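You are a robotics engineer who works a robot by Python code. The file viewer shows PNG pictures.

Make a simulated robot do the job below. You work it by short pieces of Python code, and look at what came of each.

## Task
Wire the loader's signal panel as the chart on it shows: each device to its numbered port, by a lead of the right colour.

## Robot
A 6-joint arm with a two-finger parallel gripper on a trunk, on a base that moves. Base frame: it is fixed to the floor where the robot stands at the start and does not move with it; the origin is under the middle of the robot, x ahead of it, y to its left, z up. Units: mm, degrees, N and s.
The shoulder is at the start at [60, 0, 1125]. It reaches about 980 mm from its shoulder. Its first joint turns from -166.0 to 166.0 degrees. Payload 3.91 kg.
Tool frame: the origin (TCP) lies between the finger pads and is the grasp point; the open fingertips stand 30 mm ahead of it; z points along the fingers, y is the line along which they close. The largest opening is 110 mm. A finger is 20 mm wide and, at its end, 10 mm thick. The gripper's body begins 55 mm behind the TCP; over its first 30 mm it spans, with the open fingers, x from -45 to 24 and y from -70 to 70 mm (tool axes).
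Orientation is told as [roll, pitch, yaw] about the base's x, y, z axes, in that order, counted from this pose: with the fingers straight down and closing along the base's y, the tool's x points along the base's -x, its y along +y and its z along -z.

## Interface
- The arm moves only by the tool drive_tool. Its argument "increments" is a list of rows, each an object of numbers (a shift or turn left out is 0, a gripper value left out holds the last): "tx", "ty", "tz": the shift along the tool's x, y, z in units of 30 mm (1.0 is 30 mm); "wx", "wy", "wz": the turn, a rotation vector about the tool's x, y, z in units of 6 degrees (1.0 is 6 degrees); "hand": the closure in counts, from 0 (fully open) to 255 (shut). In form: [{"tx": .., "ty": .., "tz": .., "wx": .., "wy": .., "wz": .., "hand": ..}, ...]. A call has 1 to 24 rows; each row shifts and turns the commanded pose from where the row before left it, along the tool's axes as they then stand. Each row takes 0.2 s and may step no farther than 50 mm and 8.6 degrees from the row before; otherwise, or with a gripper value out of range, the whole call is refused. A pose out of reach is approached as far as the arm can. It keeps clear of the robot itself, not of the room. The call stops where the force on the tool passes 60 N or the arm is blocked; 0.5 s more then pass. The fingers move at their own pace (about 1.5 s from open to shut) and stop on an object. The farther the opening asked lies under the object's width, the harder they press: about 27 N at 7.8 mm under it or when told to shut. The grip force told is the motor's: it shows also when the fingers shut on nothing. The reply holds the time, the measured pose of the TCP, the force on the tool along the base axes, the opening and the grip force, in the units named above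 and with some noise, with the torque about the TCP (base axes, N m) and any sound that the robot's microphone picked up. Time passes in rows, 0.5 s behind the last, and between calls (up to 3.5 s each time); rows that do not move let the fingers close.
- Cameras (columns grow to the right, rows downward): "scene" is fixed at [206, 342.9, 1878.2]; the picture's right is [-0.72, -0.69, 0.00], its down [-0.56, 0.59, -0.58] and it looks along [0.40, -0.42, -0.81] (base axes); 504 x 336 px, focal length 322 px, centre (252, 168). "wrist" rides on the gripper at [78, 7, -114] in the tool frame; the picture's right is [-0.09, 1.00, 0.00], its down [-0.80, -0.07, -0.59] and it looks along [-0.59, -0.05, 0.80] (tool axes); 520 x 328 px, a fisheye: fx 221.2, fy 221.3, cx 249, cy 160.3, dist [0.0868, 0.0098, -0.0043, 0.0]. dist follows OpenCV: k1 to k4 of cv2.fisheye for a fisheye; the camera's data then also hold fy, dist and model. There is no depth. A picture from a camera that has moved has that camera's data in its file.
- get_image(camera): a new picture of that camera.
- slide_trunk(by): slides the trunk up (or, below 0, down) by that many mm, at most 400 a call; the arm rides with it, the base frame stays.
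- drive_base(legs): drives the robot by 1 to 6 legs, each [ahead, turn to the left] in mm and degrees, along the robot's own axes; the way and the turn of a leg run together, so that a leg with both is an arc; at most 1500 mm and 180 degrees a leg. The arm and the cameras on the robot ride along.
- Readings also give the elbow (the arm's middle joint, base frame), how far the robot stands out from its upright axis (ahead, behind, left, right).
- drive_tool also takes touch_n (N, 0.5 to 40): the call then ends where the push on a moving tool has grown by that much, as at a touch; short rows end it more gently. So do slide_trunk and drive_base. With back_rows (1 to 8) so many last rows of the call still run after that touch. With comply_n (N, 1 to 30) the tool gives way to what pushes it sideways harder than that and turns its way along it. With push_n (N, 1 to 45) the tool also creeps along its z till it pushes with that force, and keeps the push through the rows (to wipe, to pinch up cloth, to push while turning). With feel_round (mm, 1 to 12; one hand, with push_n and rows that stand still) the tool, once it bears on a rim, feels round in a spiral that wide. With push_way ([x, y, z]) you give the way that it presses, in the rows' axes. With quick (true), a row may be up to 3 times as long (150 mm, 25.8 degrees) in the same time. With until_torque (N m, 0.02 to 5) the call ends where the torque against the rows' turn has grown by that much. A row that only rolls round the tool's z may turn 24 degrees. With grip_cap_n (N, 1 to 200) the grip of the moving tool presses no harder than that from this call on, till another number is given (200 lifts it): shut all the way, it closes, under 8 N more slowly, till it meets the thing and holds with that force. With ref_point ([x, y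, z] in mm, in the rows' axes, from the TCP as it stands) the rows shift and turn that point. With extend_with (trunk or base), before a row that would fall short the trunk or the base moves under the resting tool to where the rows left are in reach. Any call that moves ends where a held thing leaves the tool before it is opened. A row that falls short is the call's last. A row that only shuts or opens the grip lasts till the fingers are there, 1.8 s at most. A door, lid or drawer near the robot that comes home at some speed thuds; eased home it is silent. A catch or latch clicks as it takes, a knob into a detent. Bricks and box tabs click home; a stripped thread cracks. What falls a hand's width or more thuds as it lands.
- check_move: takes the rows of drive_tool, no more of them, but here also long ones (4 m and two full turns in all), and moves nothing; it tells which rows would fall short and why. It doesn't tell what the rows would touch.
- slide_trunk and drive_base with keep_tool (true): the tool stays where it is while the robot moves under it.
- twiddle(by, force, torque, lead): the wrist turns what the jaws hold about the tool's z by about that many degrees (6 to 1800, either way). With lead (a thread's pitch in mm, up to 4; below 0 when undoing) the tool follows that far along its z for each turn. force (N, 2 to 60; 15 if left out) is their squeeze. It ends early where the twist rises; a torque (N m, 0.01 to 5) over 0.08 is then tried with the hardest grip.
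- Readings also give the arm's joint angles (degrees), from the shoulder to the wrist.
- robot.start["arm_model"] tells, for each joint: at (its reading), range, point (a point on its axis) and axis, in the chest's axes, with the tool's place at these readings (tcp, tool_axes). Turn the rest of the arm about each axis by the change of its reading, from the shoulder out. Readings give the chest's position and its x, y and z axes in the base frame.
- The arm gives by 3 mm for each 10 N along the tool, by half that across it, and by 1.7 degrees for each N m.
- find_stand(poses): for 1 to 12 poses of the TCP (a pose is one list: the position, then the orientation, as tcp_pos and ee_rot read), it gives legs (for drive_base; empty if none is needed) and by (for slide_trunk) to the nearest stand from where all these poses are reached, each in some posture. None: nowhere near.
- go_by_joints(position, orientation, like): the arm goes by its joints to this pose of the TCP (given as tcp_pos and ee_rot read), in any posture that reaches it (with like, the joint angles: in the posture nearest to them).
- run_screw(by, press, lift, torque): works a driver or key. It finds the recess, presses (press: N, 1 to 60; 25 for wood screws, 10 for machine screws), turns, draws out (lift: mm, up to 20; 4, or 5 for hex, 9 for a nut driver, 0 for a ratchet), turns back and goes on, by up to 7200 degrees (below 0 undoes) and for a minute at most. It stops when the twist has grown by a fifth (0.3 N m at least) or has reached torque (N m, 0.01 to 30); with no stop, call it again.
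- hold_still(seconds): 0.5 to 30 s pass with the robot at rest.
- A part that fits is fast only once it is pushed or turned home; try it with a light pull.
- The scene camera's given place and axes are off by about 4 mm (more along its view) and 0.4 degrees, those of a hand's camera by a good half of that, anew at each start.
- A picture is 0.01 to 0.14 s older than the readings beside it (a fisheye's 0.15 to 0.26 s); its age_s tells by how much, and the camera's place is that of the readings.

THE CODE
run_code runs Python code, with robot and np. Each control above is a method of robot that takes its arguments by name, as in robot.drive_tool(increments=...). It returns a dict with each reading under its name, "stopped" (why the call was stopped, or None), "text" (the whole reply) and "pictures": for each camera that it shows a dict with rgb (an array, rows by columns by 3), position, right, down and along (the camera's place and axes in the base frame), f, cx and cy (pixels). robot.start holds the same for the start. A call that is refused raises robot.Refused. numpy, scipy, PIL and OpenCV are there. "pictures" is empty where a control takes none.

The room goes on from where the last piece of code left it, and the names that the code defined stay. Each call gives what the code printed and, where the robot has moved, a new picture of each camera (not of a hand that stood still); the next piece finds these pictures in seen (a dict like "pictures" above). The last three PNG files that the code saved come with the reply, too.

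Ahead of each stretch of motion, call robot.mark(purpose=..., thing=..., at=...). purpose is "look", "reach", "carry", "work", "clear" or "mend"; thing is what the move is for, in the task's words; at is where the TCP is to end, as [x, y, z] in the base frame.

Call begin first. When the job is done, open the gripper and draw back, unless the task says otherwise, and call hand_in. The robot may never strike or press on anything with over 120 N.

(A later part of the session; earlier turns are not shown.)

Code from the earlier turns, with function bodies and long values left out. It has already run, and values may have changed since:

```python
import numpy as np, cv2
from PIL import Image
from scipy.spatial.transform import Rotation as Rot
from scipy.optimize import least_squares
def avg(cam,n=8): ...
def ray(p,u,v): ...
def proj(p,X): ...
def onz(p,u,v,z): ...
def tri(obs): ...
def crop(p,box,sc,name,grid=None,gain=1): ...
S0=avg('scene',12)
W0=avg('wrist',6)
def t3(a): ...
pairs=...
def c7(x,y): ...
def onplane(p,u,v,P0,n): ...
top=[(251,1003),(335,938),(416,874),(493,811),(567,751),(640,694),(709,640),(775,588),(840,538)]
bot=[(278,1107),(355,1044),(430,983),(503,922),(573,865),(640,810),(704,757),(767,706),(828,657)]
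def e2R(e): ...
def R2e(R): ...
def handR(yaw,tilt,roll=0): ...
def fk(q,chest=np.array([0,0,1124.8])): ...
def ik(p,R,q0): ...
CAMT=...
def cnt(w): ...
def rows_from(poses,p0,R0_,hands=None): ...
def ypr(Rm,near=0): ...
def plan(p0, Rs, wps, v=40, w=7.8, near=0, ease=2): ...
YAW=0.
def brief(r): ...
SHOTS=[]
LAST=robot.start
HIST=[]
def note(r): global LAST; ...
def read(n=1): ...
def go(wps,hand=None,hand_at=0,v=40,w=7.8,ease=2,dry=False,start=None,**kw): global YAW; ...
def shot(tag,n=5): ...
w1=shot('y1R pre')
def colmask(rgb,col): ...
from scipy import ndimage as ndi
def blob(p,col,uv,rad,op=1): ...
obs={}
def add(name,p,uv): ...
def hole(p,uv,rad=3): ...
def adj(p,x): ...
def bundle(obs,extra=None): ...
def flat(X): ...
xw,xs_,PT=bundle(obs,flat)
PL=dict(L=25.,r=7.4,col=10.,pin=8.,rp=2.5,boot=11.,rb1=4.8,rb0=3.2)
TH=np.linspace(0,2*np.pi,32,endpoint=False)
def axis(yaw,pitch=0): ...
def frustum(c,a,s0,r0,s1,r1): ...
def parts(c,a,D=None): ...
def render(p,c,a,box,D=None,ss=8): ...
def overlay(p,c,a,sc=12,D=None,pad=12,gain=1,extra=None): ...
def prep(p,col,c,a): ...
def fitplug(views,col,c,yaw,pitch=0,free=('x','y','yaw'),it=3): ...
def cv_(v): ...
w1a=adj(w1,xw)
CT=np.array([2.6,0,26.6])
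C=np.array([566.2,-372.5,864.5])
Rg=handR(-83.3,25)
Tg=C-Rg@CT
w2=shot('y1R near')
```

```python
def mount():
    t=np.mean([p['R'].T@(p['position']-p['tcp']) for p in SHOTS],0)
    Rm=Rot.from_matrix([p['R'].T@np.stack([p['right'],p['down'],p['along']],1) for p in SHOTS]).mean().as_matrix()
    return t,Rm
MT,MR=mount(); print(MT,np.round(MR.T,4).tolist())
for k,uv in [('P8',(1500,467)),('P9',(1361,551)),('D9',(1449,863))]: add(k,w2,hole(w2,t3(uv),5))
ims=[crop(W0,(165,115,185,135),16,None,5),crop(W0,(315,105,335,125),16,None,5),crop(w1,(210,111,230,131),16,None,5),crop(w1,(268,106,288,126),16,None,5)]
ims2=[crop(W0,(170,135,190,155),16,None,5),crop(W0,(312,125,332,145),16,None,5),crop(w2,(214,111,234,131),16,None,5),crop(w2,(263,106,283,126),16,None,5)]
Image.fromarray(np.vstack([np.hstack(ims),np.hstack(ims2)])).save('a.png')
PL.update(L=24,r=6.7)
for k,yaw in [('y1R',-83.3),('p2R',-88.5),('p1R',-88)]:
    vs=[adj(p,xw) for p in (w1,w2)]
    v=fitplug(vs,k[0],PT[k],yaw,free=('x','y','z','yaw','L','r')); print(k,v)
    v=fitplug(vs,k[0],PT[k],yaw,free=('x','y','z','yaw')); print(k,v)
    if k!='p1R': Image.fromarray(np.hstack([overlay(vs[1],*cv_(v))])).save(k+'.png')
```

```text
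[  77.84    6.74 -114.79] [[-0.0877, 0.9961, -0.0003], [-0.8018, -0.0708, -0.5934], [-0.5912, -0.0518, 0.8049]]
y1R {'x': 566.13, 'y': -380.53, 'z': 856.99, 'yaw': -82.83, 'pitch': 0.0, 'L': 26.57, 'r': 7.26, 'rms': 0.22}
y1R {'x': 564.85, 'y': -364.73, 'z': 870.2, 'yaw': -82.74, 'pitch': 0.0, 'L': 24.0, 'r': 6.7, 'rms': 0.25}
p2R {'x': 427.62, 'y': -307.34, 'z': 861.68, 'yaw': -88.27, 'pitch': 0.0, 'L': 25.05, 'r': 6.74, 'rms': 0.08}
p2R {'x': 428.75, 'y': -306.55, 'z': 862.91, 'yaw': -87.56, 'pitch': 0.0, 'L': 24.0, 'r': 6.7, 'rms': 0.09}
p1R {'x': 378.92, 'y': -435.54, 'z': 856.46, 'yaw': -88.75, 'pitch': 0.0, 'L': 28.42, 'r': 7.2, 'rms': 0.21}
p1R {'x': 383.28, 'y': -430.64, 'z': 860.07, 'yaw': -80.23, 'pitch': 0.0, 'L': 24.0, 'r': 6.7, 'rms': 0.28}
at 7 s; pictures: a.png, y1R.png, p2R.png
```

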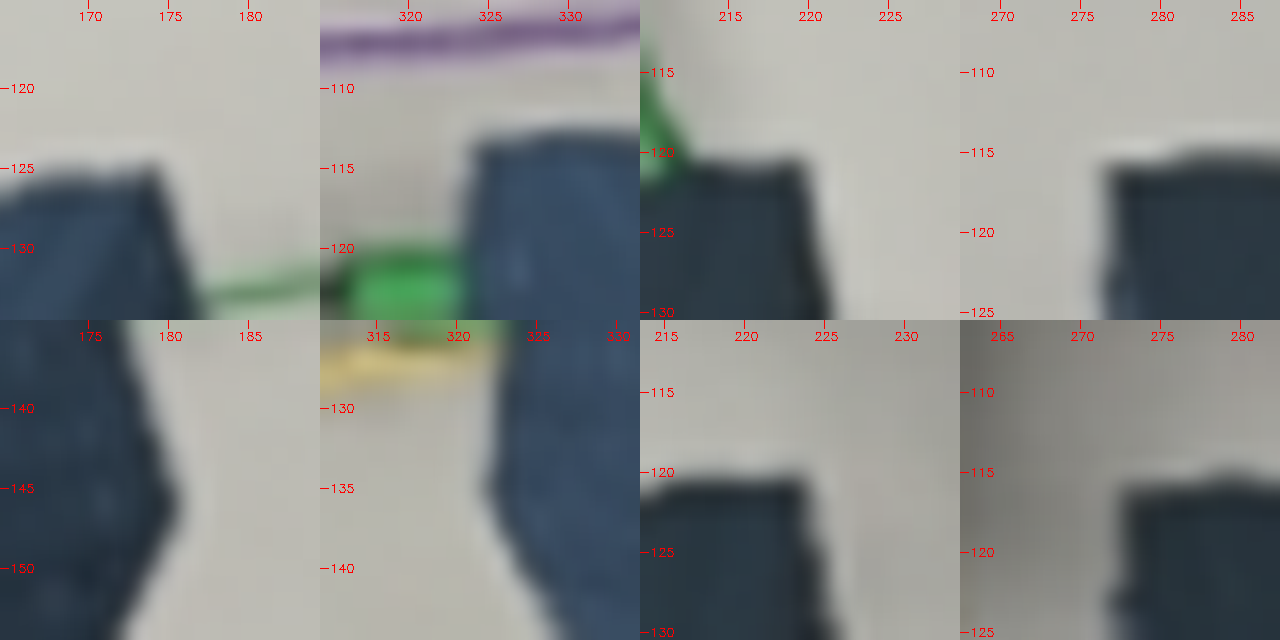

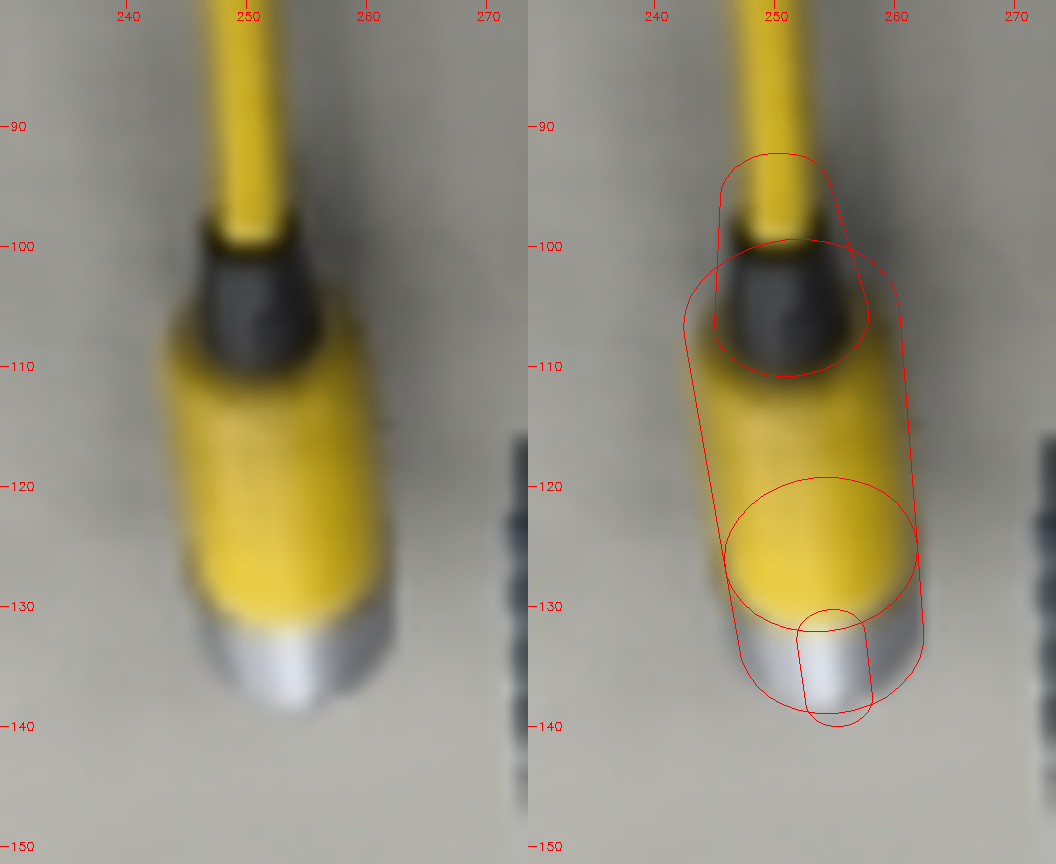

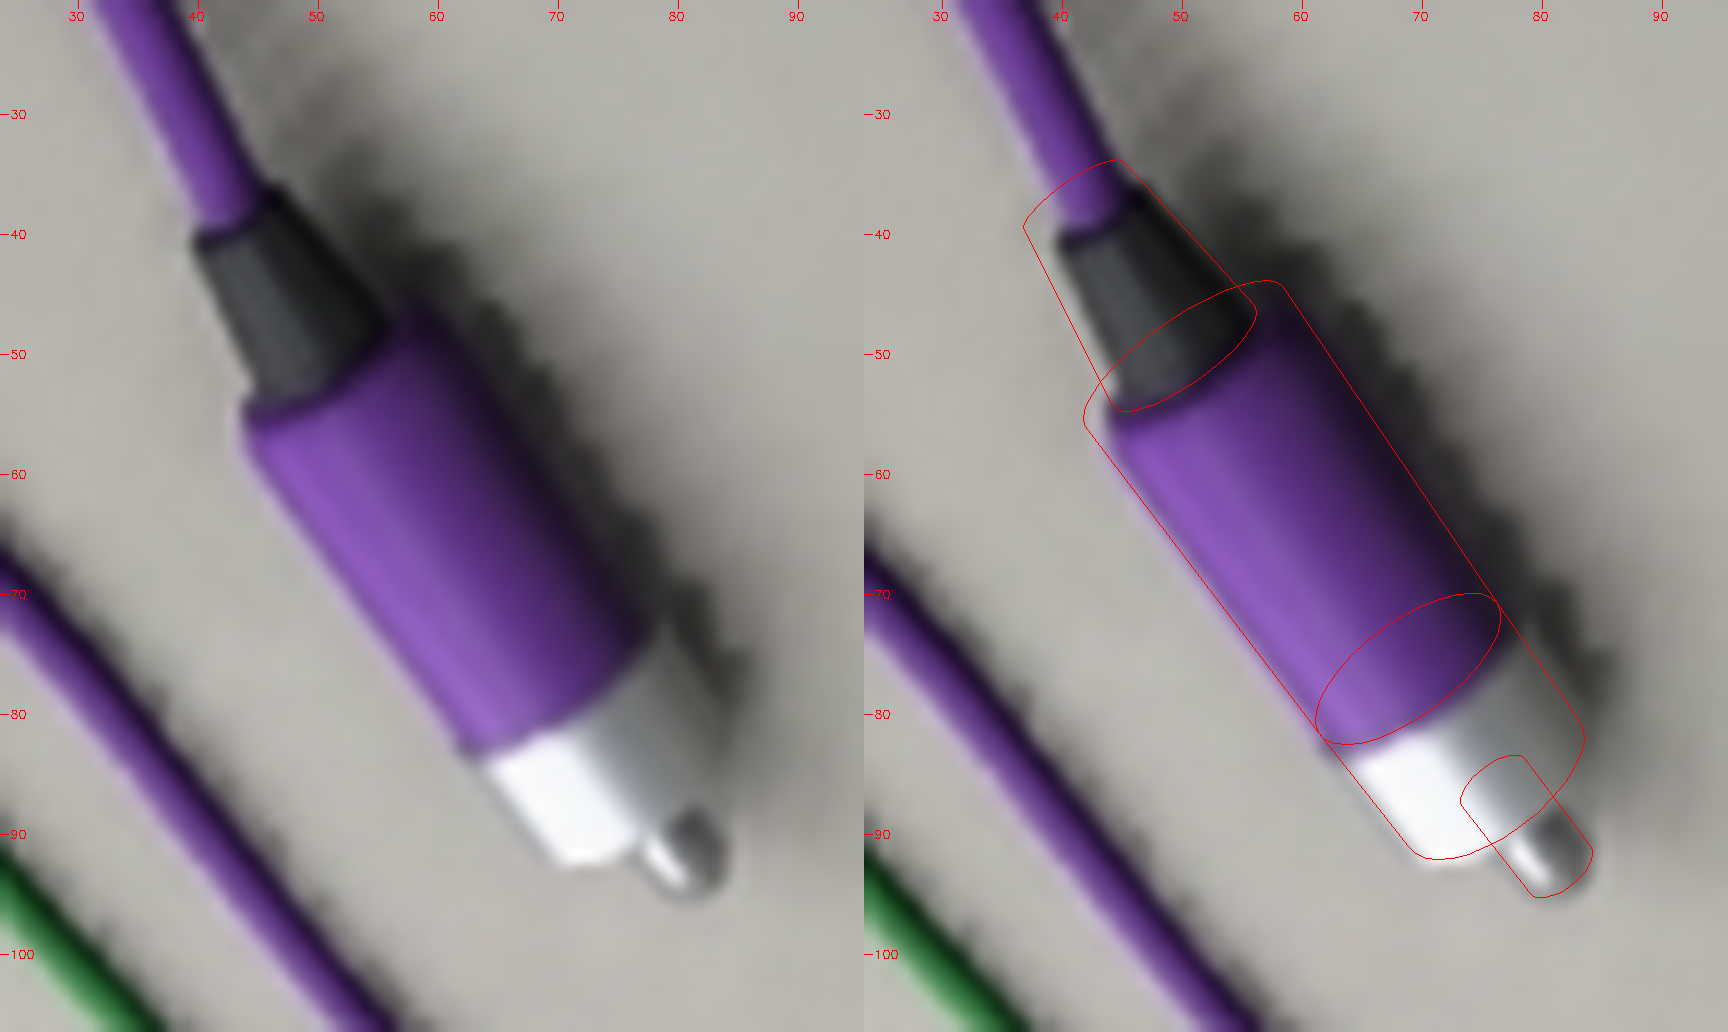

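```python
def camT(x):
    q=dict(CAMT); q['position']=MT.copy(); q['right'],q['down'],q['along']=MR.T; return adj(q,x)
FC=[(110.1,(174.3,124.6),(323.9,113.2)),(39.9,(219.8,120.3),(276.4,115.8)),(33.8,(223.8,120.2),(272.4,115.9))]
def bundle2(obs,extra=None,sp=.4,sr=.05):
    names=[k for k in obs if len(obs[k])>1]; X0=np.array([tri(obs[k])[0] for k in names])
    cams=list({id(p):p for k in names for p,_,_ in obs[k] if p.get('model')=='fisheye'}.values()); ci={id(p):i for i,p in enumerate(cams)}; nc=len(cams)
    def f(x):
        res=[x[:3]/2,x[3:6]/.25,x[6:9]/np.array([4,4,6]),x[9:12]/.4]; fc=x[12:15]; dc=x[15:15+6*nc].reshape(-1,6); X=x[15+6*nc:].reshape(-1,3)
        res+= [dc[:,:3].ravel()/sp,dc[:,3:].ravel()/sr,[(fc[0]-9)/1.5,(fc[1]-30)/1,fc[2]/.5]]
        ct=camT(x[:6])
        for wd,l,r_ in FC: res+=[(proj(ct,[fc[0],-wd/2-fc[2],fc[1]])-l)/.3,(proj(ct,[fc[0],wd/2+fc[2],fc[1]])-r_)/.3]
        cache={id(p):adj(p,x[:6]+dc[i]) for i,p in enumerate(cams)}
        for k,Xk in zip(names,X):
            for p,u,v in obs[k]:
                if id(p) not in cache: cache[id(p)]=adj(p,x[6:12])
                res.append((proj(cache[id(p)],Xk)-[u,v])/(.2 if k[0] in 'PD' and p.get('model')=='fisheye' else .6))
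        if extra: res.append(extra(dict(zip(names,X))))
        return np.concatenate(res)
    r=least_squares(f,np.r_[np.zeros(12),9,30,0,np.zeros(6*nc),X0.ravel()],loss='soft_l1')
    C=np.linalg.inv(r.jac.T@r.jac)
    print('wrist',r.x[:6],'+-',np.sqrt(np.diag(C))[:6],'scene',r.x[6:12],'finger',r.x[12:15],'rms',np.sqrt(np.mean(r.fun**2)))
    print('cam dev',r.x[15:15+6*nc].reshape(-1,6)[-4:])
    return r.x[:6],r.x[6:12],dict(zip(names,r.x[15+6*nc:].reshape(-1,3)))
xw,xs_,PT=bundle2(obs,flat)
for k in ['y1R','p2R','P7','P8','P9','D8','D9']: print(k,PT[k])
def colmask(rgb,col):
    r,g,b=[rgb[...,i].astype(float) for i in range(3)]; s=(r+g+b)/3
    if col=='y': return ((r+g)/2-b)/(s*.5+70)
    if col=='g': return (g-(r+b)/2)/(s*.5+40)
    if col=='p': return ((r+b)/2-g)/(s*.5+35)
PL.update(L=25,r=6.8,rb1=4.4,rb0=2.8,boot=10)
for z in (862,865):
    for p in (w1,w2): print(fitplug([adj(p,xw)],'y',[566,-373,z],-83))
```

```text
wrist [ 1.09 -1.08 -2.09 -0.21 -0.39 -0.1 ] +- [0.53 1.42 1.29 0.18 0.17 0.13] scene [-0.65  0.42 -2.93 -0.04  0.02  0.23] finger [10.39 29.62  0.74] rms 0.48109542626935775
cam dev [[-0.2   0.06  0.03 -0.01 -0.04  0.01]
 [-0.37 -0.28  0.12  0.02 -0.01 -0.01]
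 [ 0.27  0.13 -0.38 -0.01  0.02 -0.  ]]
y1R [ 568.99 -374.14  867.93]
p2R [ 434.42 -306.04  867.85]
P7 [ 750.84 -269.37  931.73]
P8 [ 752.49 -323.09  931.09]
P9 [ 752.04 -375.83  931.33]
D8 [ 749.94 -320.77 1025.42]
D9 [ 753.27 -376.29 1025.47]
{'x': 569.26, 'y': -377.94, 'z': 862.0, 'yaw': -83.33, 'pitch': 0.0, 'L': 25.0, 'r': 6.8, 'rms': 0.21}
{'x': 568.62, 'y': -377.29, 'z': 862.0, 'yaw': -83.08, 'pitch': 0.0, 'L': 25.0, 'r': 6.8, 'rms': 0.21}
{'x': 569.07, 'y': -374.51, 'z': 865.0, 'yaw': -83.27, 'pitch': 0.0, 'L': 25.0, 'r': 6.8, 'rms': 0.22}
{'x': 568.32, 'y': -373.5, 'z': 865.0, 'yaw': -83.13, 'pitch': 0.0, 'L': 25.0, 'r': 6.8, 'rms': 0.22}
at 7 s; pictures: none, as the robot has not moved
```

```python
def tcp_cam(p):
    Rc=np.stack([p['right'],p['down'],p['along']],1); Rt=Rc@MR.T
    return p['position']-Rt@MT,Rt
def line(p0,Rs,pts,hand=None,Rn=None,**kw):
    poses=[(np.array(q,float),Rs if Rn is None else Rn) for q in pts]
    r=note(robot.drive_tool(increments=rows_from(poses,p0,Rs,[hand]*len(poses)),**kw)); brief(r); return r
pc,Rc_=tcp_cam(w2); print(pc,ypr(Rc_,YAW))
p0=(pc+w2['tcp'])/2
C=np.array([568.4,-374.5,865]); Rg=handR(-83.2,25); Tg=C-Rg@CT; print(Tg)
top_=Tg+[0,0,6]
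pts=[p0+(top_-p0)*s for s in (.25,.5,.75,1)]+[top_-[0,0,1.1*i] for i in range(1,14)]
r=line(p0,Rc_,pts,Rn=Rg,touch_n=3)
w3=shot('y1R touch'); print(tcp_cam(w3)[0])
crop(w3,(205,70,295,160),12,'b.png',10,1.3)
```

```text
[ 563.44 -353.01  911.53] [-83.31  25.03  -0.17]
[ 567.35 -365.68  890.21]
{'t': 9.5, 'tcp_pos': [566.7, -363.4, 891.9], 'ee_rot': [-0.1, -25.0, -83.4], 'ft_force': [-1.2, -0.3, 0.1], 'wrist_torque': [-0.01, -0.02, 0.0], 'width': 33.8, 'gripper_force': 0.1, 'joint angles': [29.4, 38.1, 0.0, 95.7, -35.4, 36.3, 81.1], 'stopped': "stopped in row 13: the force on the tool changed by as much as was asked; the commanded pose now lies on the row's line, as far along as the tool got"}
    ["joints allow a turn about the tool's z of: [90.0, -250.0]", "stopped in row 13: the force on the tool changed by as much as was asked; the commanded pose now lies on the row's line, as far along as the tool got"]
y1R touch 3 [ 566.7 -363.4  891.9] [-83.4  25.   -0.1] cam in tool [  77.76    5.62 -112.73] [-0.5897, -0.0521, 0.8059] sd [0. 0. 0.]
[ 565.64 -364.34  889.86]
at 10 s; pictures: scene, wrist, b.png
```

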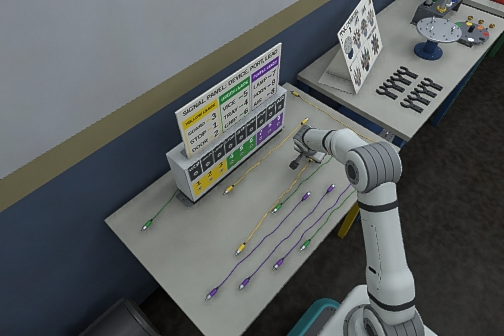

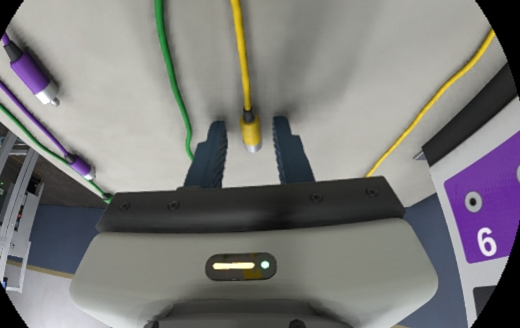

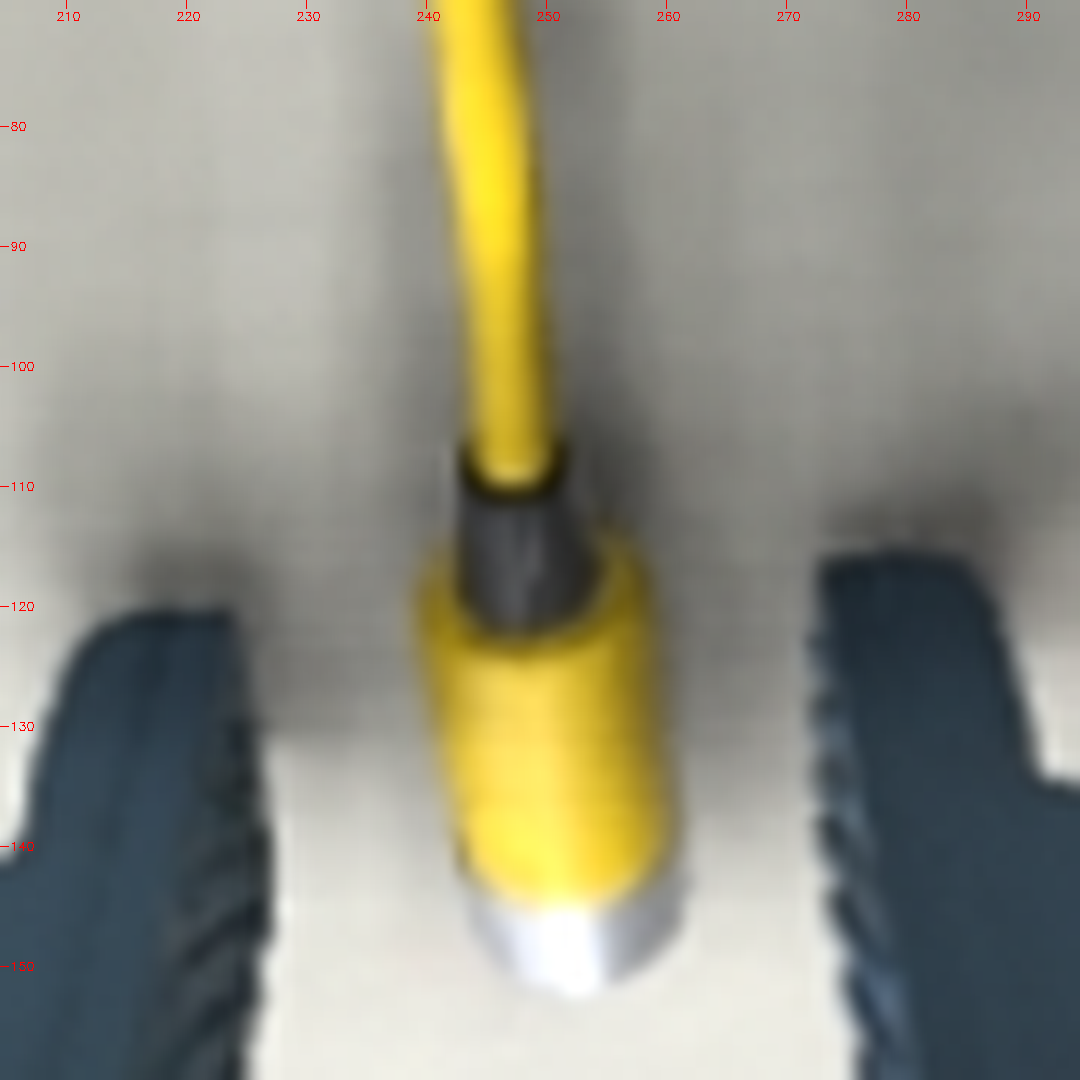

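```python
for i in range(4):
    r=note(robot.hold_still(seconds=0.5)); p=robot.get_image(camera='wrist')['pictures']['wrist']
    print(r['t'],r['tcp_pos'],r['ee_rot'],r['ft_force'],tcp_cam(p)[0],ypr(tcp_cam(p)[1],YAW),fk(r['joint angles'],np.array(r['chest position']))[0],r['chest position'])
print(r['text'])
```

```text
10.1 [565.0, -364.9, 891.4] [0.0, -24.9, -83.3] [0.2, 0.6, -0.1] [ 565.94 -365.85  892.47] [-83.42  25.    -0.06] [ 565.26 -365.28  892.48] [-0.6, 0.0, 1016.0]
10.6 [564.9, -365.0, 891.4] [0.0, -24.9, -83.3] [0.9, 0.9, 0.4] [ 565.8  -366.06  892.48] [-83.43  25.    -0.06] [ 565.26 -365.18  892.48] [-0.6, 0.1, 1016.0]
11.1 [564.9, -365.1, 891.4] [0.0, -24.9, -83.3] [-0.9, 0.0, 0.9] [ 565.88 -366.06  892.49] [-83.43  25.01  -0.06] [ 565.26 -365.28  892.48] [-0.6, 0.0, 1016.0]
11.6 [564.9, -365.1, 891.4] [0.0, -24.9, -83.3] [0.4, 1.0, 0.1] [ 565.88 -366.08  892.49] [-83.43  25.01  -0.07] [ 565.26 -365.28  892.48] [-0.6, 0.0, 1016.0]
t: 11.6
tcp_pos: [564.9, -365.1, 891.4]
ee_rot: [0.0, -24.9, -83.3]
ft_force: [0.4, 1.0, 0.1]
mean force: [0.18, 0.65, 0.48]
wrist_torque: [0.04, -0.02, -0.01]
width: 33.8
gripper_force: 0.0
joint angles: [29.4, 38.1, 0.0, 95.8, -35.3, 36.2, 81.0]
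elbow: [301.5, -134.5, 1310.6]
trunk travel left (down, up): [-440.0, 170.0]
robot x, y, heading: [-0.5, 2.6, -0.4]
stands out: [621.0, 260.0, 263.0, 390.0]
chest position: [-0.6, 0.0, 1016.0]
chest axes: [[1.0, 0.0, -0.0001], [0.0, 1.0, 0.0], [0.0001, 0.0, 1.0]]
at 12 s; pictures: scene, wrist
```

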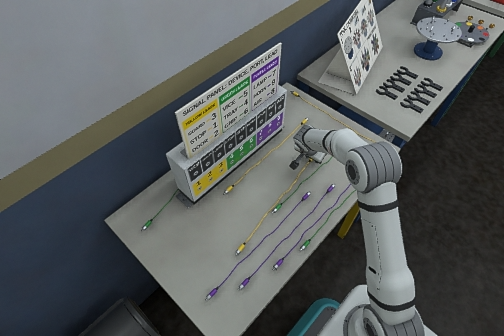

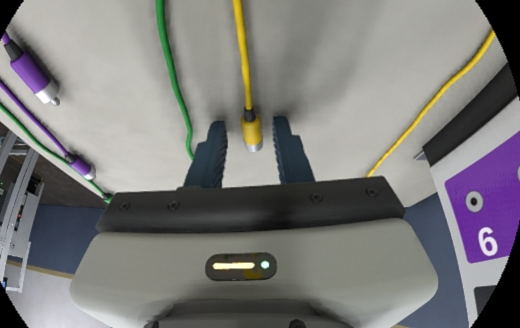

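```python
for h in HIST: print(h['t'],h['tcp_pos'],fk(h['joint angles'],np.array([0,0,1015.]))[0],h['chest position'])
w4=shot('y1R before close')
ZP=866.9
v=fitplug([adj(w4,xw)],'y',[568,-372,ZP],-83); print(v)
pc,Rc_=tcp_cam(w4); print('in tool',Rc_.T@(cv_(v)[0]-pc))
robot.mark(purpose='reach',thing='yellow lead, first plug',at=[565.5,-365.3,891.5])
r=note(robot.drive_tool(increments=[{'hand':255}])); brief(r)
w5=shot('y1R closed')
crop(w5,(205,70,295,160),12,'b.png',10,1.3)
```

```text
1.9 [306.3, -301.8, 1199.5] [ 306.03 -300.6  1198.87] [-0.7, -0.1, 1016.0]
5.2 [563.4, -318.1, 970.6] [ 561.87 -318.31  970.24] [-0.7, 0.0, 1016.0]
6.5 [564.4, -352.9, 911.2] [ 563.31 -352.76  911.93] [-0.5, -0.1, 1016.0]
9.5 [566.7, -363.4, 891.9] [ 566.12 -365.82  892.14] [-0.6, 0.0, 1016.0]
10.1 [565.0, -364.9, 891.4] [ 565.86 -365.28  891.48] [-0.6, 0.0, 1016.0]
10.6 [564.9, -365.0, 891.4] [ 565.86 -365.28  891.48] [-0.6, 0.1, 1016.0]
11.1 [564.9, -365.1, 891.4] [ 565.86 -365.28  891.48] [-0.6, 0.0, 1016.0]
11.6 [564.9, -365.1, 891.4] [ 565.86 -365.28  891.48] [-0.6, 0.0, 1016.0]
y1R before close 4 [ 564.9 -365.1  891.4] [-83.3  24.9   0. ] cam in tool [  76.61    8.02 -115.16] [-0.5926, -0.0549, 0.8036] sd [0. 0. 0.]
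{'x': 568.43, 'y': -373.69, 'z': 866.9, 'yaw': -82.95, 'pitch': 0.0, 'L': 25.0, 'r': 6.8, 'rms': 0.22}
in tool [ 3.71  1.69 26.51]
{'t': 12.3, 'tcp_pos': [565.1, -365.0, 891.4], 'ee_rot': [0.0, -24.8, -82.8], 'ft_force': [0.2, -0.4, 1.5], 'wrist_torque': [-0.01, -0.05, 0.04], 'width': 12.5, 'gripper_force': 26.9, 'joint angles': [29.5, 38.0, 0.0, 95.9, -35.3, 35.9, 80.5], 'stopped': None}
    ['mean force: [0.17, 0.24, 0.67]', "joints allow a turn about the tool's z of: [90.0, -250.0]"]
y1R closed 5 [ 565.1 -365.   891.4] [-82.8  24.8   0. ] cam in tool [  76.74    7.58 -114.  ] [-0.5944, -0.0532, 0.8023] sd [0. 0. 0.]
at 12 s; pictures: scene, wrist, b.png
```

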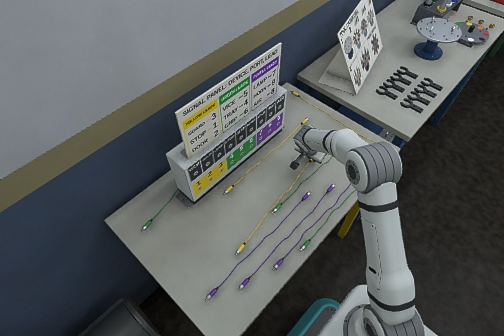

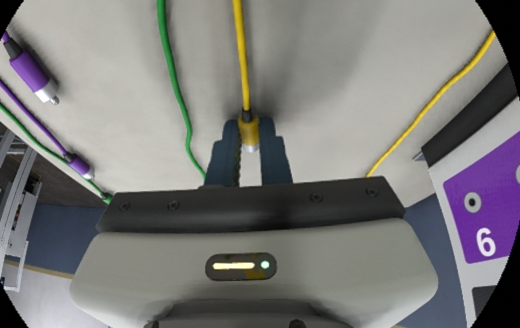

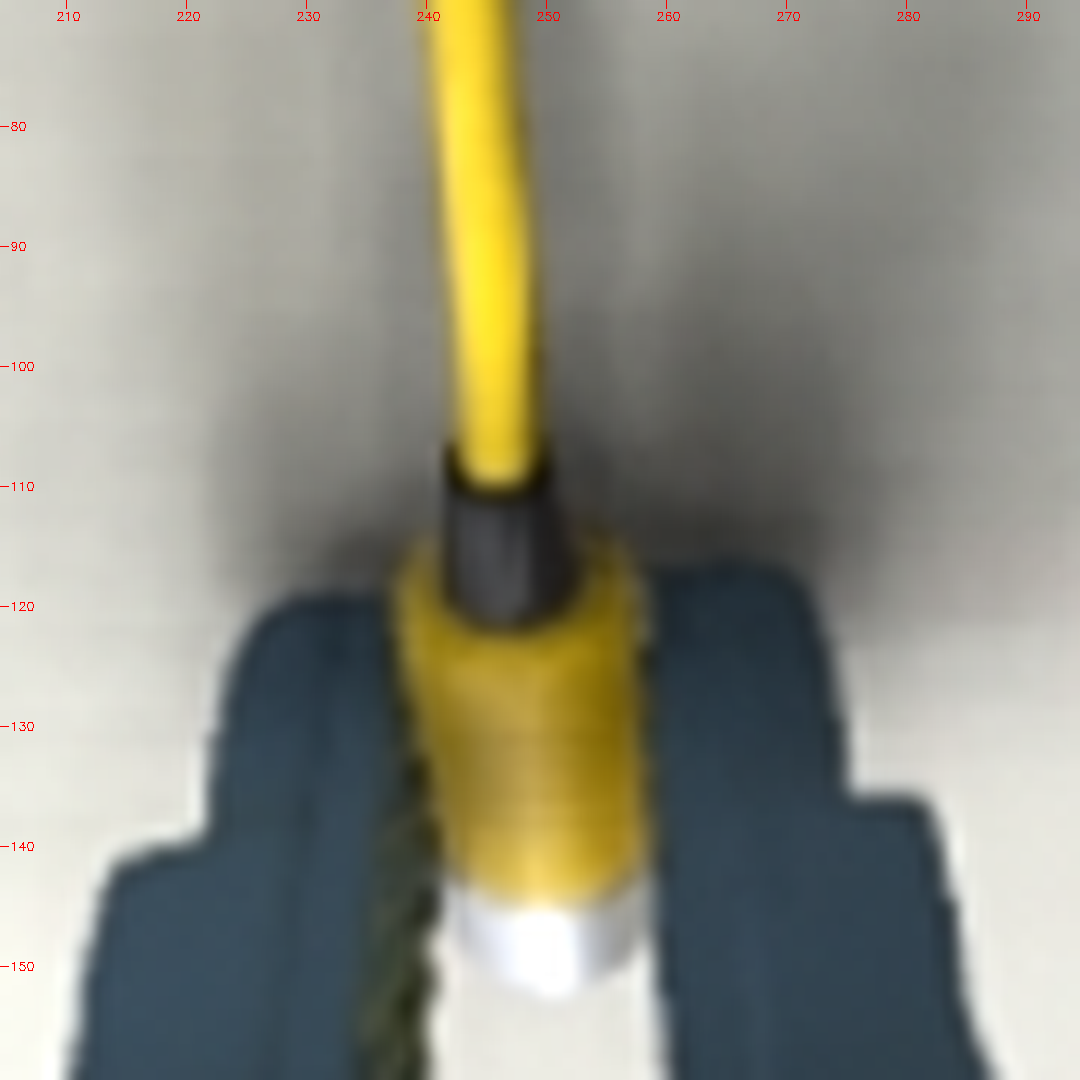

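```python
def fkr(r): return fk(r['joint angles'],np.array(r['chest position']))[:2]
def read(n=1):
    pf,Rf=fkr(LAST); p=0.75*pf+0.25*np.array(LAST['tcp_pos'])
    return p,Rot.from_matrix([Rf,e2R(LAST['ee_rot'])]).mean().as_matrix(),LAST
for h in HIST: print(h['t'],np.array(h['tcp_pos'])-fkr(h)[0],np.degrees(Rot.from_matrix(e2R(h['ee_rot'])@fkr(h)[1].T).as_rotvec()))
HOLD=dict(c=np.array([3.5,0,26.6]),tilt=24.9)
def tcp_for(c,yaw=0,pitch=0): 
    Rm=handR(yaw,HOLD['tilt']+pitch); return np.array(c)-Rm@HOLD['c'],(yaw,HOLD['tilt']+pitch)
T,ang=tcp_for([750-30.5-32,42,932.5],0.2)
p0=read()[0]
wps=[(p0+[3,12,45],(-80,25)),([610,-220,1000],(-50,25)),([655,-30,985],(-8,25)),(T,ang)]
go(wps,dry=True)
robot.mark(purpose='carry',thing='yellow lead to port 1',at=[float(x) for x in T+[40,0,0]])
r=go(wps)
print(T,read()[0])
w6=shot('port1 pre')
crop(w6,(0,0,520,328),3,'a.png',20)
crop(w6,(205,90,295,180),12,'b.png',10,1.3)
```

```text
1.9 [ 0.97 -1.1  -0.37] [ 0.01 -0.1  -0.01]
5.2 [ 2.23  0.21 -0.64] [-0.12 -0.04  0.1 ]
6.5 [ 1.59 -0.04 -1.73] [0.02 0.13 0.09]
9.5 [ 1.18  2.42 -1.24] [ 0.02  0.03 -0.02]
10.1 [-0.26  0.38 -1.08] [ 0.03 -0.05  0.05]
10.6 [-0.36  0.18 -1.08] [ 0.03 -0.05  0.05]
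11.1 [-0.36  0.18 -1.08] [ 0.03 -0.05  0.05]
11.6 [-0.36  0.18 -1.08] [ 0.03 -0.05  0.05]
12.3 [-0.25  0.95 -1.63] [0.17 0.03 0.08]
15 rows every row is in reach
{'t': 15.8, 'tcp_pos': [682.7, 43.0, 956.1], 'ee_rot': [-0.1, -24.8, -0.1], 'ft_force': [-0.7, 0.2, 0.3], 'wrist_torque': [-0.01, -0.02, -0.03], 'width': 12.5, 'gripper_force': 27.1, 'joint angles': [-4.7, 29.1, 0.0, 100.1, -4.9, 26.0, 8.8], 'stopped': None}
    ["joints allow a turn about the tool's z of: [160.0, -180.0]"]
[679.48  41.97 958.1 ] [682.36  43.41 956.76]
port1 pre 6 [682.36  43.41 956.76] [-0.12 24.89 -0.1 ] cam in tool [  77.37    7.75 -113.34] [-0.5934, -0.0531, 0.8031] sd [0. 0. 0.]
at 16 s; pictures: scene, wrist, a.png, b.png
```

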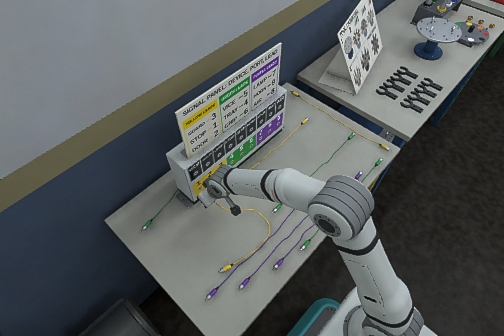

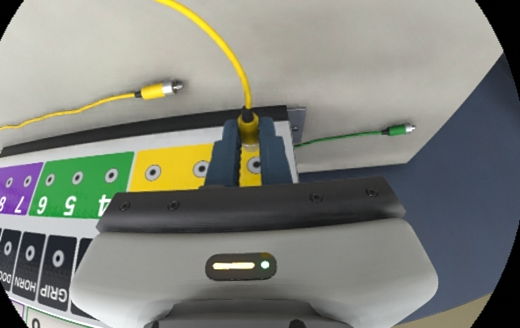

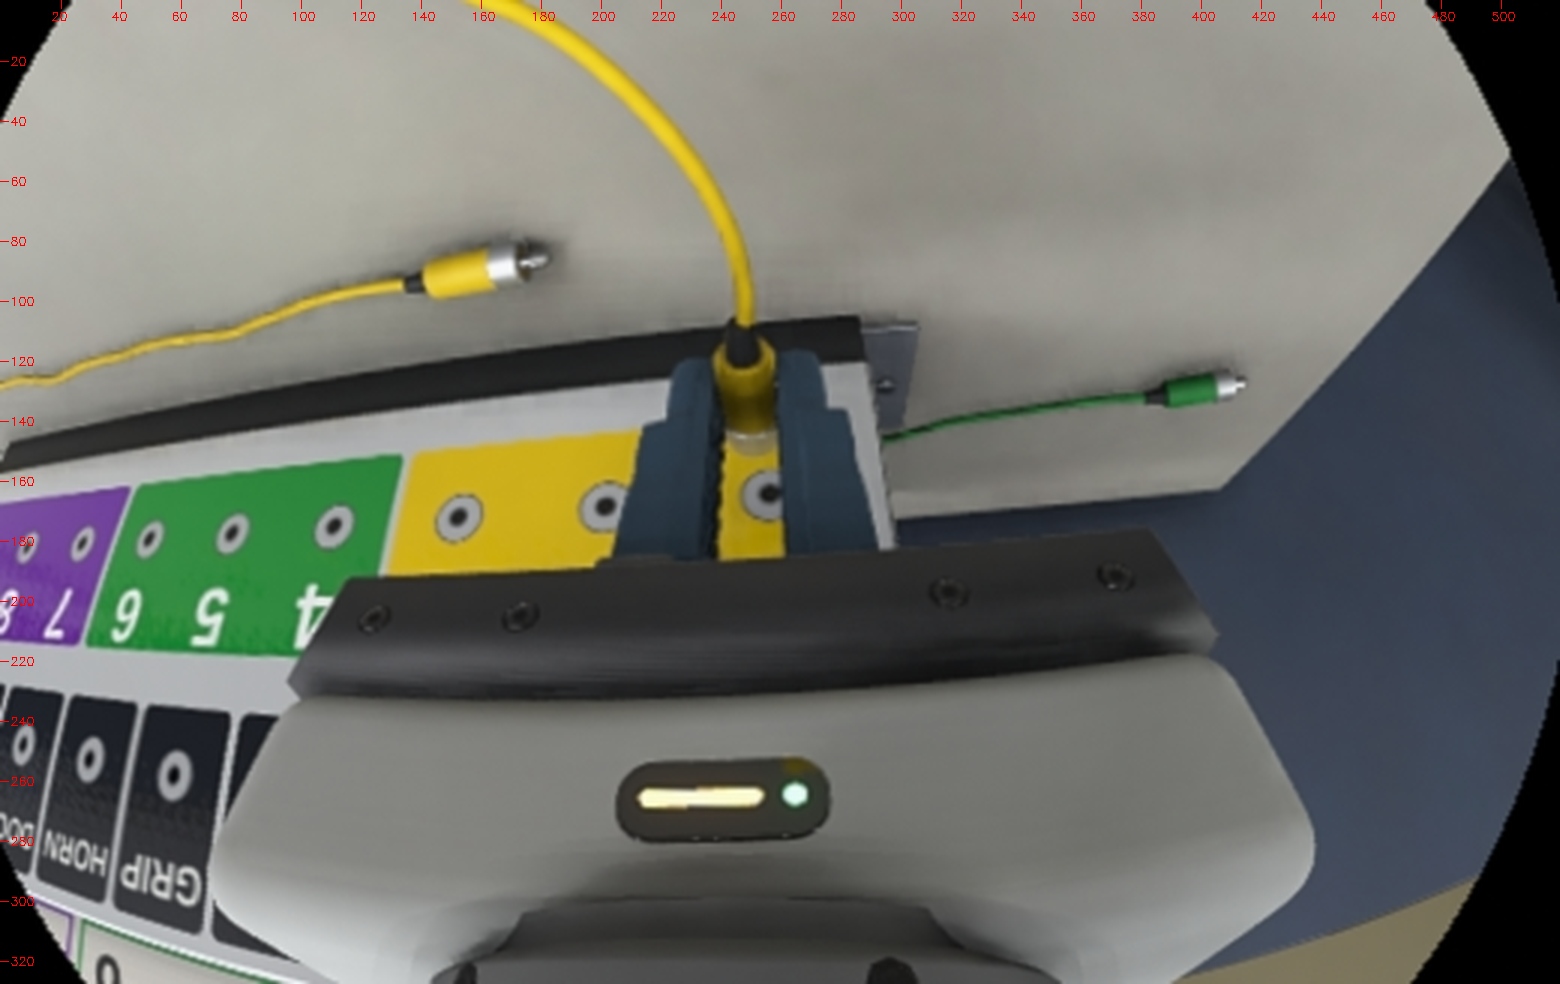

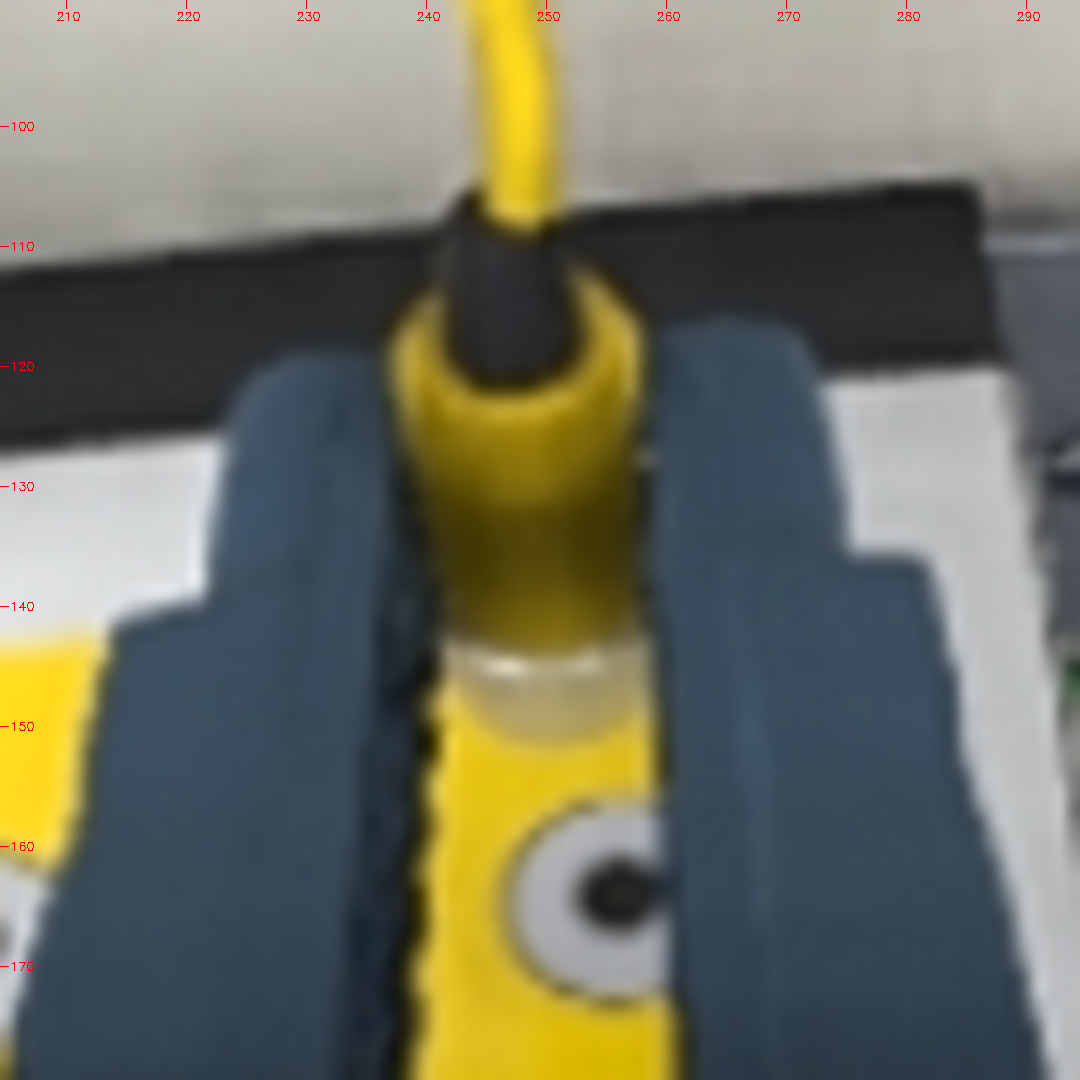

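```python
hs=[robot.start,HIST[1],HIST[2],HIST[3],HIST[7],HIST[8],HIST[9]]
for p,h in zip(SHOTS,hs):
    pf,Rf=fkr(h); p['fk']=(pf,Rf); p['rd']=(np.array(h['tcp_pos']),e2R(h['ee_rot']))
    print(p['tag'],Rf.T@(p['position']-pf),np.round(Rf.T@p['along'],4).tolist())
def shot(tag,n=5):
    ps=[robot.get_image(camera='wrist')['pictures']['wrist'] for _ in range(n)]
    p=dict(ps[-1]); p['rgb']=np.mean([q['rgb'].astype(np.float32) for q in ps],0)
    p['fk']=fkr(LAST); p['rd']=(np.array(LAST['tcp_pos']),e2R(LAST['ee_rot'])); p['tcp'],p['R']=fuse(p)
    p['tag']=tag; p['width']=LAST['width']; SHOTS.append(p)
    print(tag,len(SHOTS)-1,p['tcp'],ypr(p['R'],YAW)); return p
MT=np.mean([p['fk'][1].T@(p['position']-p['fk'][0]) for p in SHOTS],0)
MR=Rot.from_matrix([p['fk'][1].T@np.stack([p['right'],p['down'],p['along']],1) for p in SHOTS]).mean().as_matrix(); print(MT)
def fuse(p):
    pc,Rc=tcp_cam(p)
    return .6*p['fk'][0]+.2*p['rd'][0]+.2*pc, Rot.from_matrix([p['fk'][1],p['rd'][1],Rc]).mean().as_matrix()
for p in SHOTS: p['tcp'],p['R']=fuse(p)
def cam_at(p,x,tcp=None,Rt=None):
    ct=camT(x); tcp=p['tcp'] if tcp is None else tcp; Rt=p['R'] if Rt is None else Rt
    q=dict(p); q['position']=tcp+Rt@ct['position']
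    for k in ['right','down','along']: q[k]=Rt@ct[k]
    return q
def jack(name,pn):
    i=int(name[1])-1; e=axis(pn[3]+90)
    return np.array(pn[:3])-e*pn[4]*(i-4)+[0,0,pn[5] if name[0]=='D' else 0]
PN=np.array([750,-165,932,0.2,52,93.])
JO={}
def addj(si,lst,rad=4):
    for k,uv in lst: JO[(si,k)]=hole(SHOTS[si],uv,rad)
addj(1,[(k,t3(uv)) for k,uv in [('P7',(1461,240)),('P8',(1339,347)),('P9',(1242,425)),('D9',(1316,673)),('D8',(1446,638))]])
addj(2,[(k,t3(uv)) for k,uv in [('P8',(1500,467)),('P9',(1361,551)),('D9',(1449,863))]])
addj(4,[('P9',(474,202))])
addj(6,[('P2',(201.7,168.6)),('P3',(152.7,172)),('P4',(111,175)),('P5',(77,177.5)),('P6',(49.3,179.5)),('P7',(27.3,181)),('D5',(57.5,258)),('D6',(29.5,253))],3)
JO[(6,'P1')]=np.array([256.0,164.1])
def calib(verbose=True):
    global xw,PN,DEV
    sis=sorted({s for s,_ in JO}); nc=len(sis)
    def f(x):
        pn=x[6:12]; fc=x[12:15]; dc=x[15:].reshape(-1,6)
        res=[x[:3]/2,x[3:6]/.25,dc[:,:3].ravel()/.5,dc[:,3:].ravel()/.07,[(fc[0]-10)/1,(fc[1]-30)/.7,fc[2]/.5]]
        ct=camT(x[:6])
        for wd,l,r_ in FC: res+=[(proj(ct,[fc[0],-wd/2-fc[2],fc[1]])-l)/.3,(proj(ct,[fc[0],wd/2+fc[2],fc[1]])-r_)/.3]
        for i,s in enumerate(sis):
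            p=SHOTS[s]; c=cam_at(p,x[:6],p['tcp']+dc[i,:3],Rot.from_rotvec(np.radians(dc[i,3:])).as_matrix()@p['R'])
            ks=[k for ss,k in JO if ss==s]
            res.append(((proj(c,[jack(k,pn) for k in ks])-[JO[(s,k)] for k in ks])/.15).ravel())
        return np.concatenate(res)
    r=least_squares(f,np.r_[xw,PN,10,30,0,np.zeros(6*nc)],loss='soft_l1'); sd=np.sqrt(np.diag(np.linalg.inv(r.jac.T@r.jac)))
    xw=r.x[:6];PN=r.x[6:12];DEV=dict(zip(sis,r.x[15:].reshape(-1,6)))
    print('mount',xw,sd[:6],'\npanel',PN,sd[6:12],'finger',r.x[12:15],'rms',np.sqrt(np.mean(r.fun**2)))
    if verbose:
        for s in sis: print(s,DEV[s])
        print('jack res px',r.fun[-2*len(JO):]*.15)
calib()
```

```text
start [  78.53    7.42 -114.23] [-0.5914, -0.0502, 0.8048]
y1R pre [  78.4     8.27 -114.09] [-0.5914, -0.0509, 0.8048]
y1R near [  78.44    7.28 -113.3 ] [-0.5927, -0.0513, 0.8039]
y1R touch [  80.29    7.16 -112.6 ] [-0.5894, -0.0528, 0.8062]
y1R before close [  77.22    7.51 -114.32] [-0.5923, -0.0536, 0.8039]
y1R closed [  77.97    7.31 -113.17] [-0.5921, -0.0521, 0.8041]
port1 pre [  77.2     7.58 -113.22] [-0.5922, -0.0528, 0.804]
[  78.29    7.5  -113.56]
mount [-0.6   0.   -2.2  -0.08 -0.05 -0.04] [0.42 0.9  1.01 0.08 0.14 0.09] 
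panel [ 746.24 -163.52  933.82    0.79   52.26   92.58] [1.51 1.14 1.23 0.15 0.27 0.51] finger [10.45 30.    0.69] rms 0.7335204607808679
1 [-0.   -0.03 -0.55  0.02  0.    0.03]
2 [ 0.72  0.81  0.89 -0.09 -0.    0.05]
4 [-0.37 -0.47 -1.45  0.01  0.03 -0.02]
6 [-0.11 -0.05  0.7   0.04  0.02 -0.11]
jack res px [-0.05 -0.06  0.01 -0.01  0.32  0.    0.03 -0.06 -0.16  0.09 -0.11 -0.02  0.06  0.06  0.13  0.02 -0.05 -0.02 -0.02  0.01  0.    0.01 -0.08  0.03 -0.02 -0.01
 -0.03 -0.04 -0.12 -0.05  0.06 -0.04  0.08 -0.    0.07  0.09]
at 16 s; pictures: none, as the robot has not moved
```

```python
def camS(si):
    p=SHOTS[si]; d=DEV.get(si,np.zeros(6)); return cam_at(p,xw,p['tcp']+d[:3],Rot.from_rotvec(np.radians(d[3:])).as_matrix()@p['R'])
c6=camS(6)
v=fitplug([c6],'y',[700,-50,868],91,free=('x','y','yaw','L','r')); print(v)
Image.fromarray(overlay(c6,*cv_(v),sc=14,pad=6)).save('a.png')
v=fitplug([c6],'g',[797,245,868],100); print(v)
# held plug in the tool frame
ct=camT(xw); ct['rgb']=w6['rgb']
def held(p,fwd,up,tilt=24.9):
    t=np.radians(tilt); a=np.array([-np.cos(t),0,np.sin(t)]); u=np.array([-np.sin(t),0,-np.cos(t)])
    return np.array([10.45,0,30])+a*fwd+u*up,a
c,a=held(w6,5.5,6.8); print(c)
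Image.fromarray(overlay(ct,c,a,sc=14,pad=8,gain=1.3)).save('b.png')
for si in (4,5): 
    p=SHOTS[si]; print('lowest corner z',(p['tcp']+p['R']@[10.45,0,30])[2])
```

```text
{'x': 699.05, 'y': -48.74, 'z': 868.0, 'yaw': 92.5, 'pitch': 0.0, 'L': 24.53, 'r': 7.3, 'rms': 0.07}
{'x': 798.49, 'y': 241.15, 'z': 868.0, 'yaw': 102.37, 'pitch': 0.0, 'L': 25.0, 'r': 6.8, 'rms': 0.1}
[ 2.6   0.   26.15]
lowest corner z 860.9019206089694
lowest corner z 861.0650735008039
at 16 s; pictures: a.png, b.png
```

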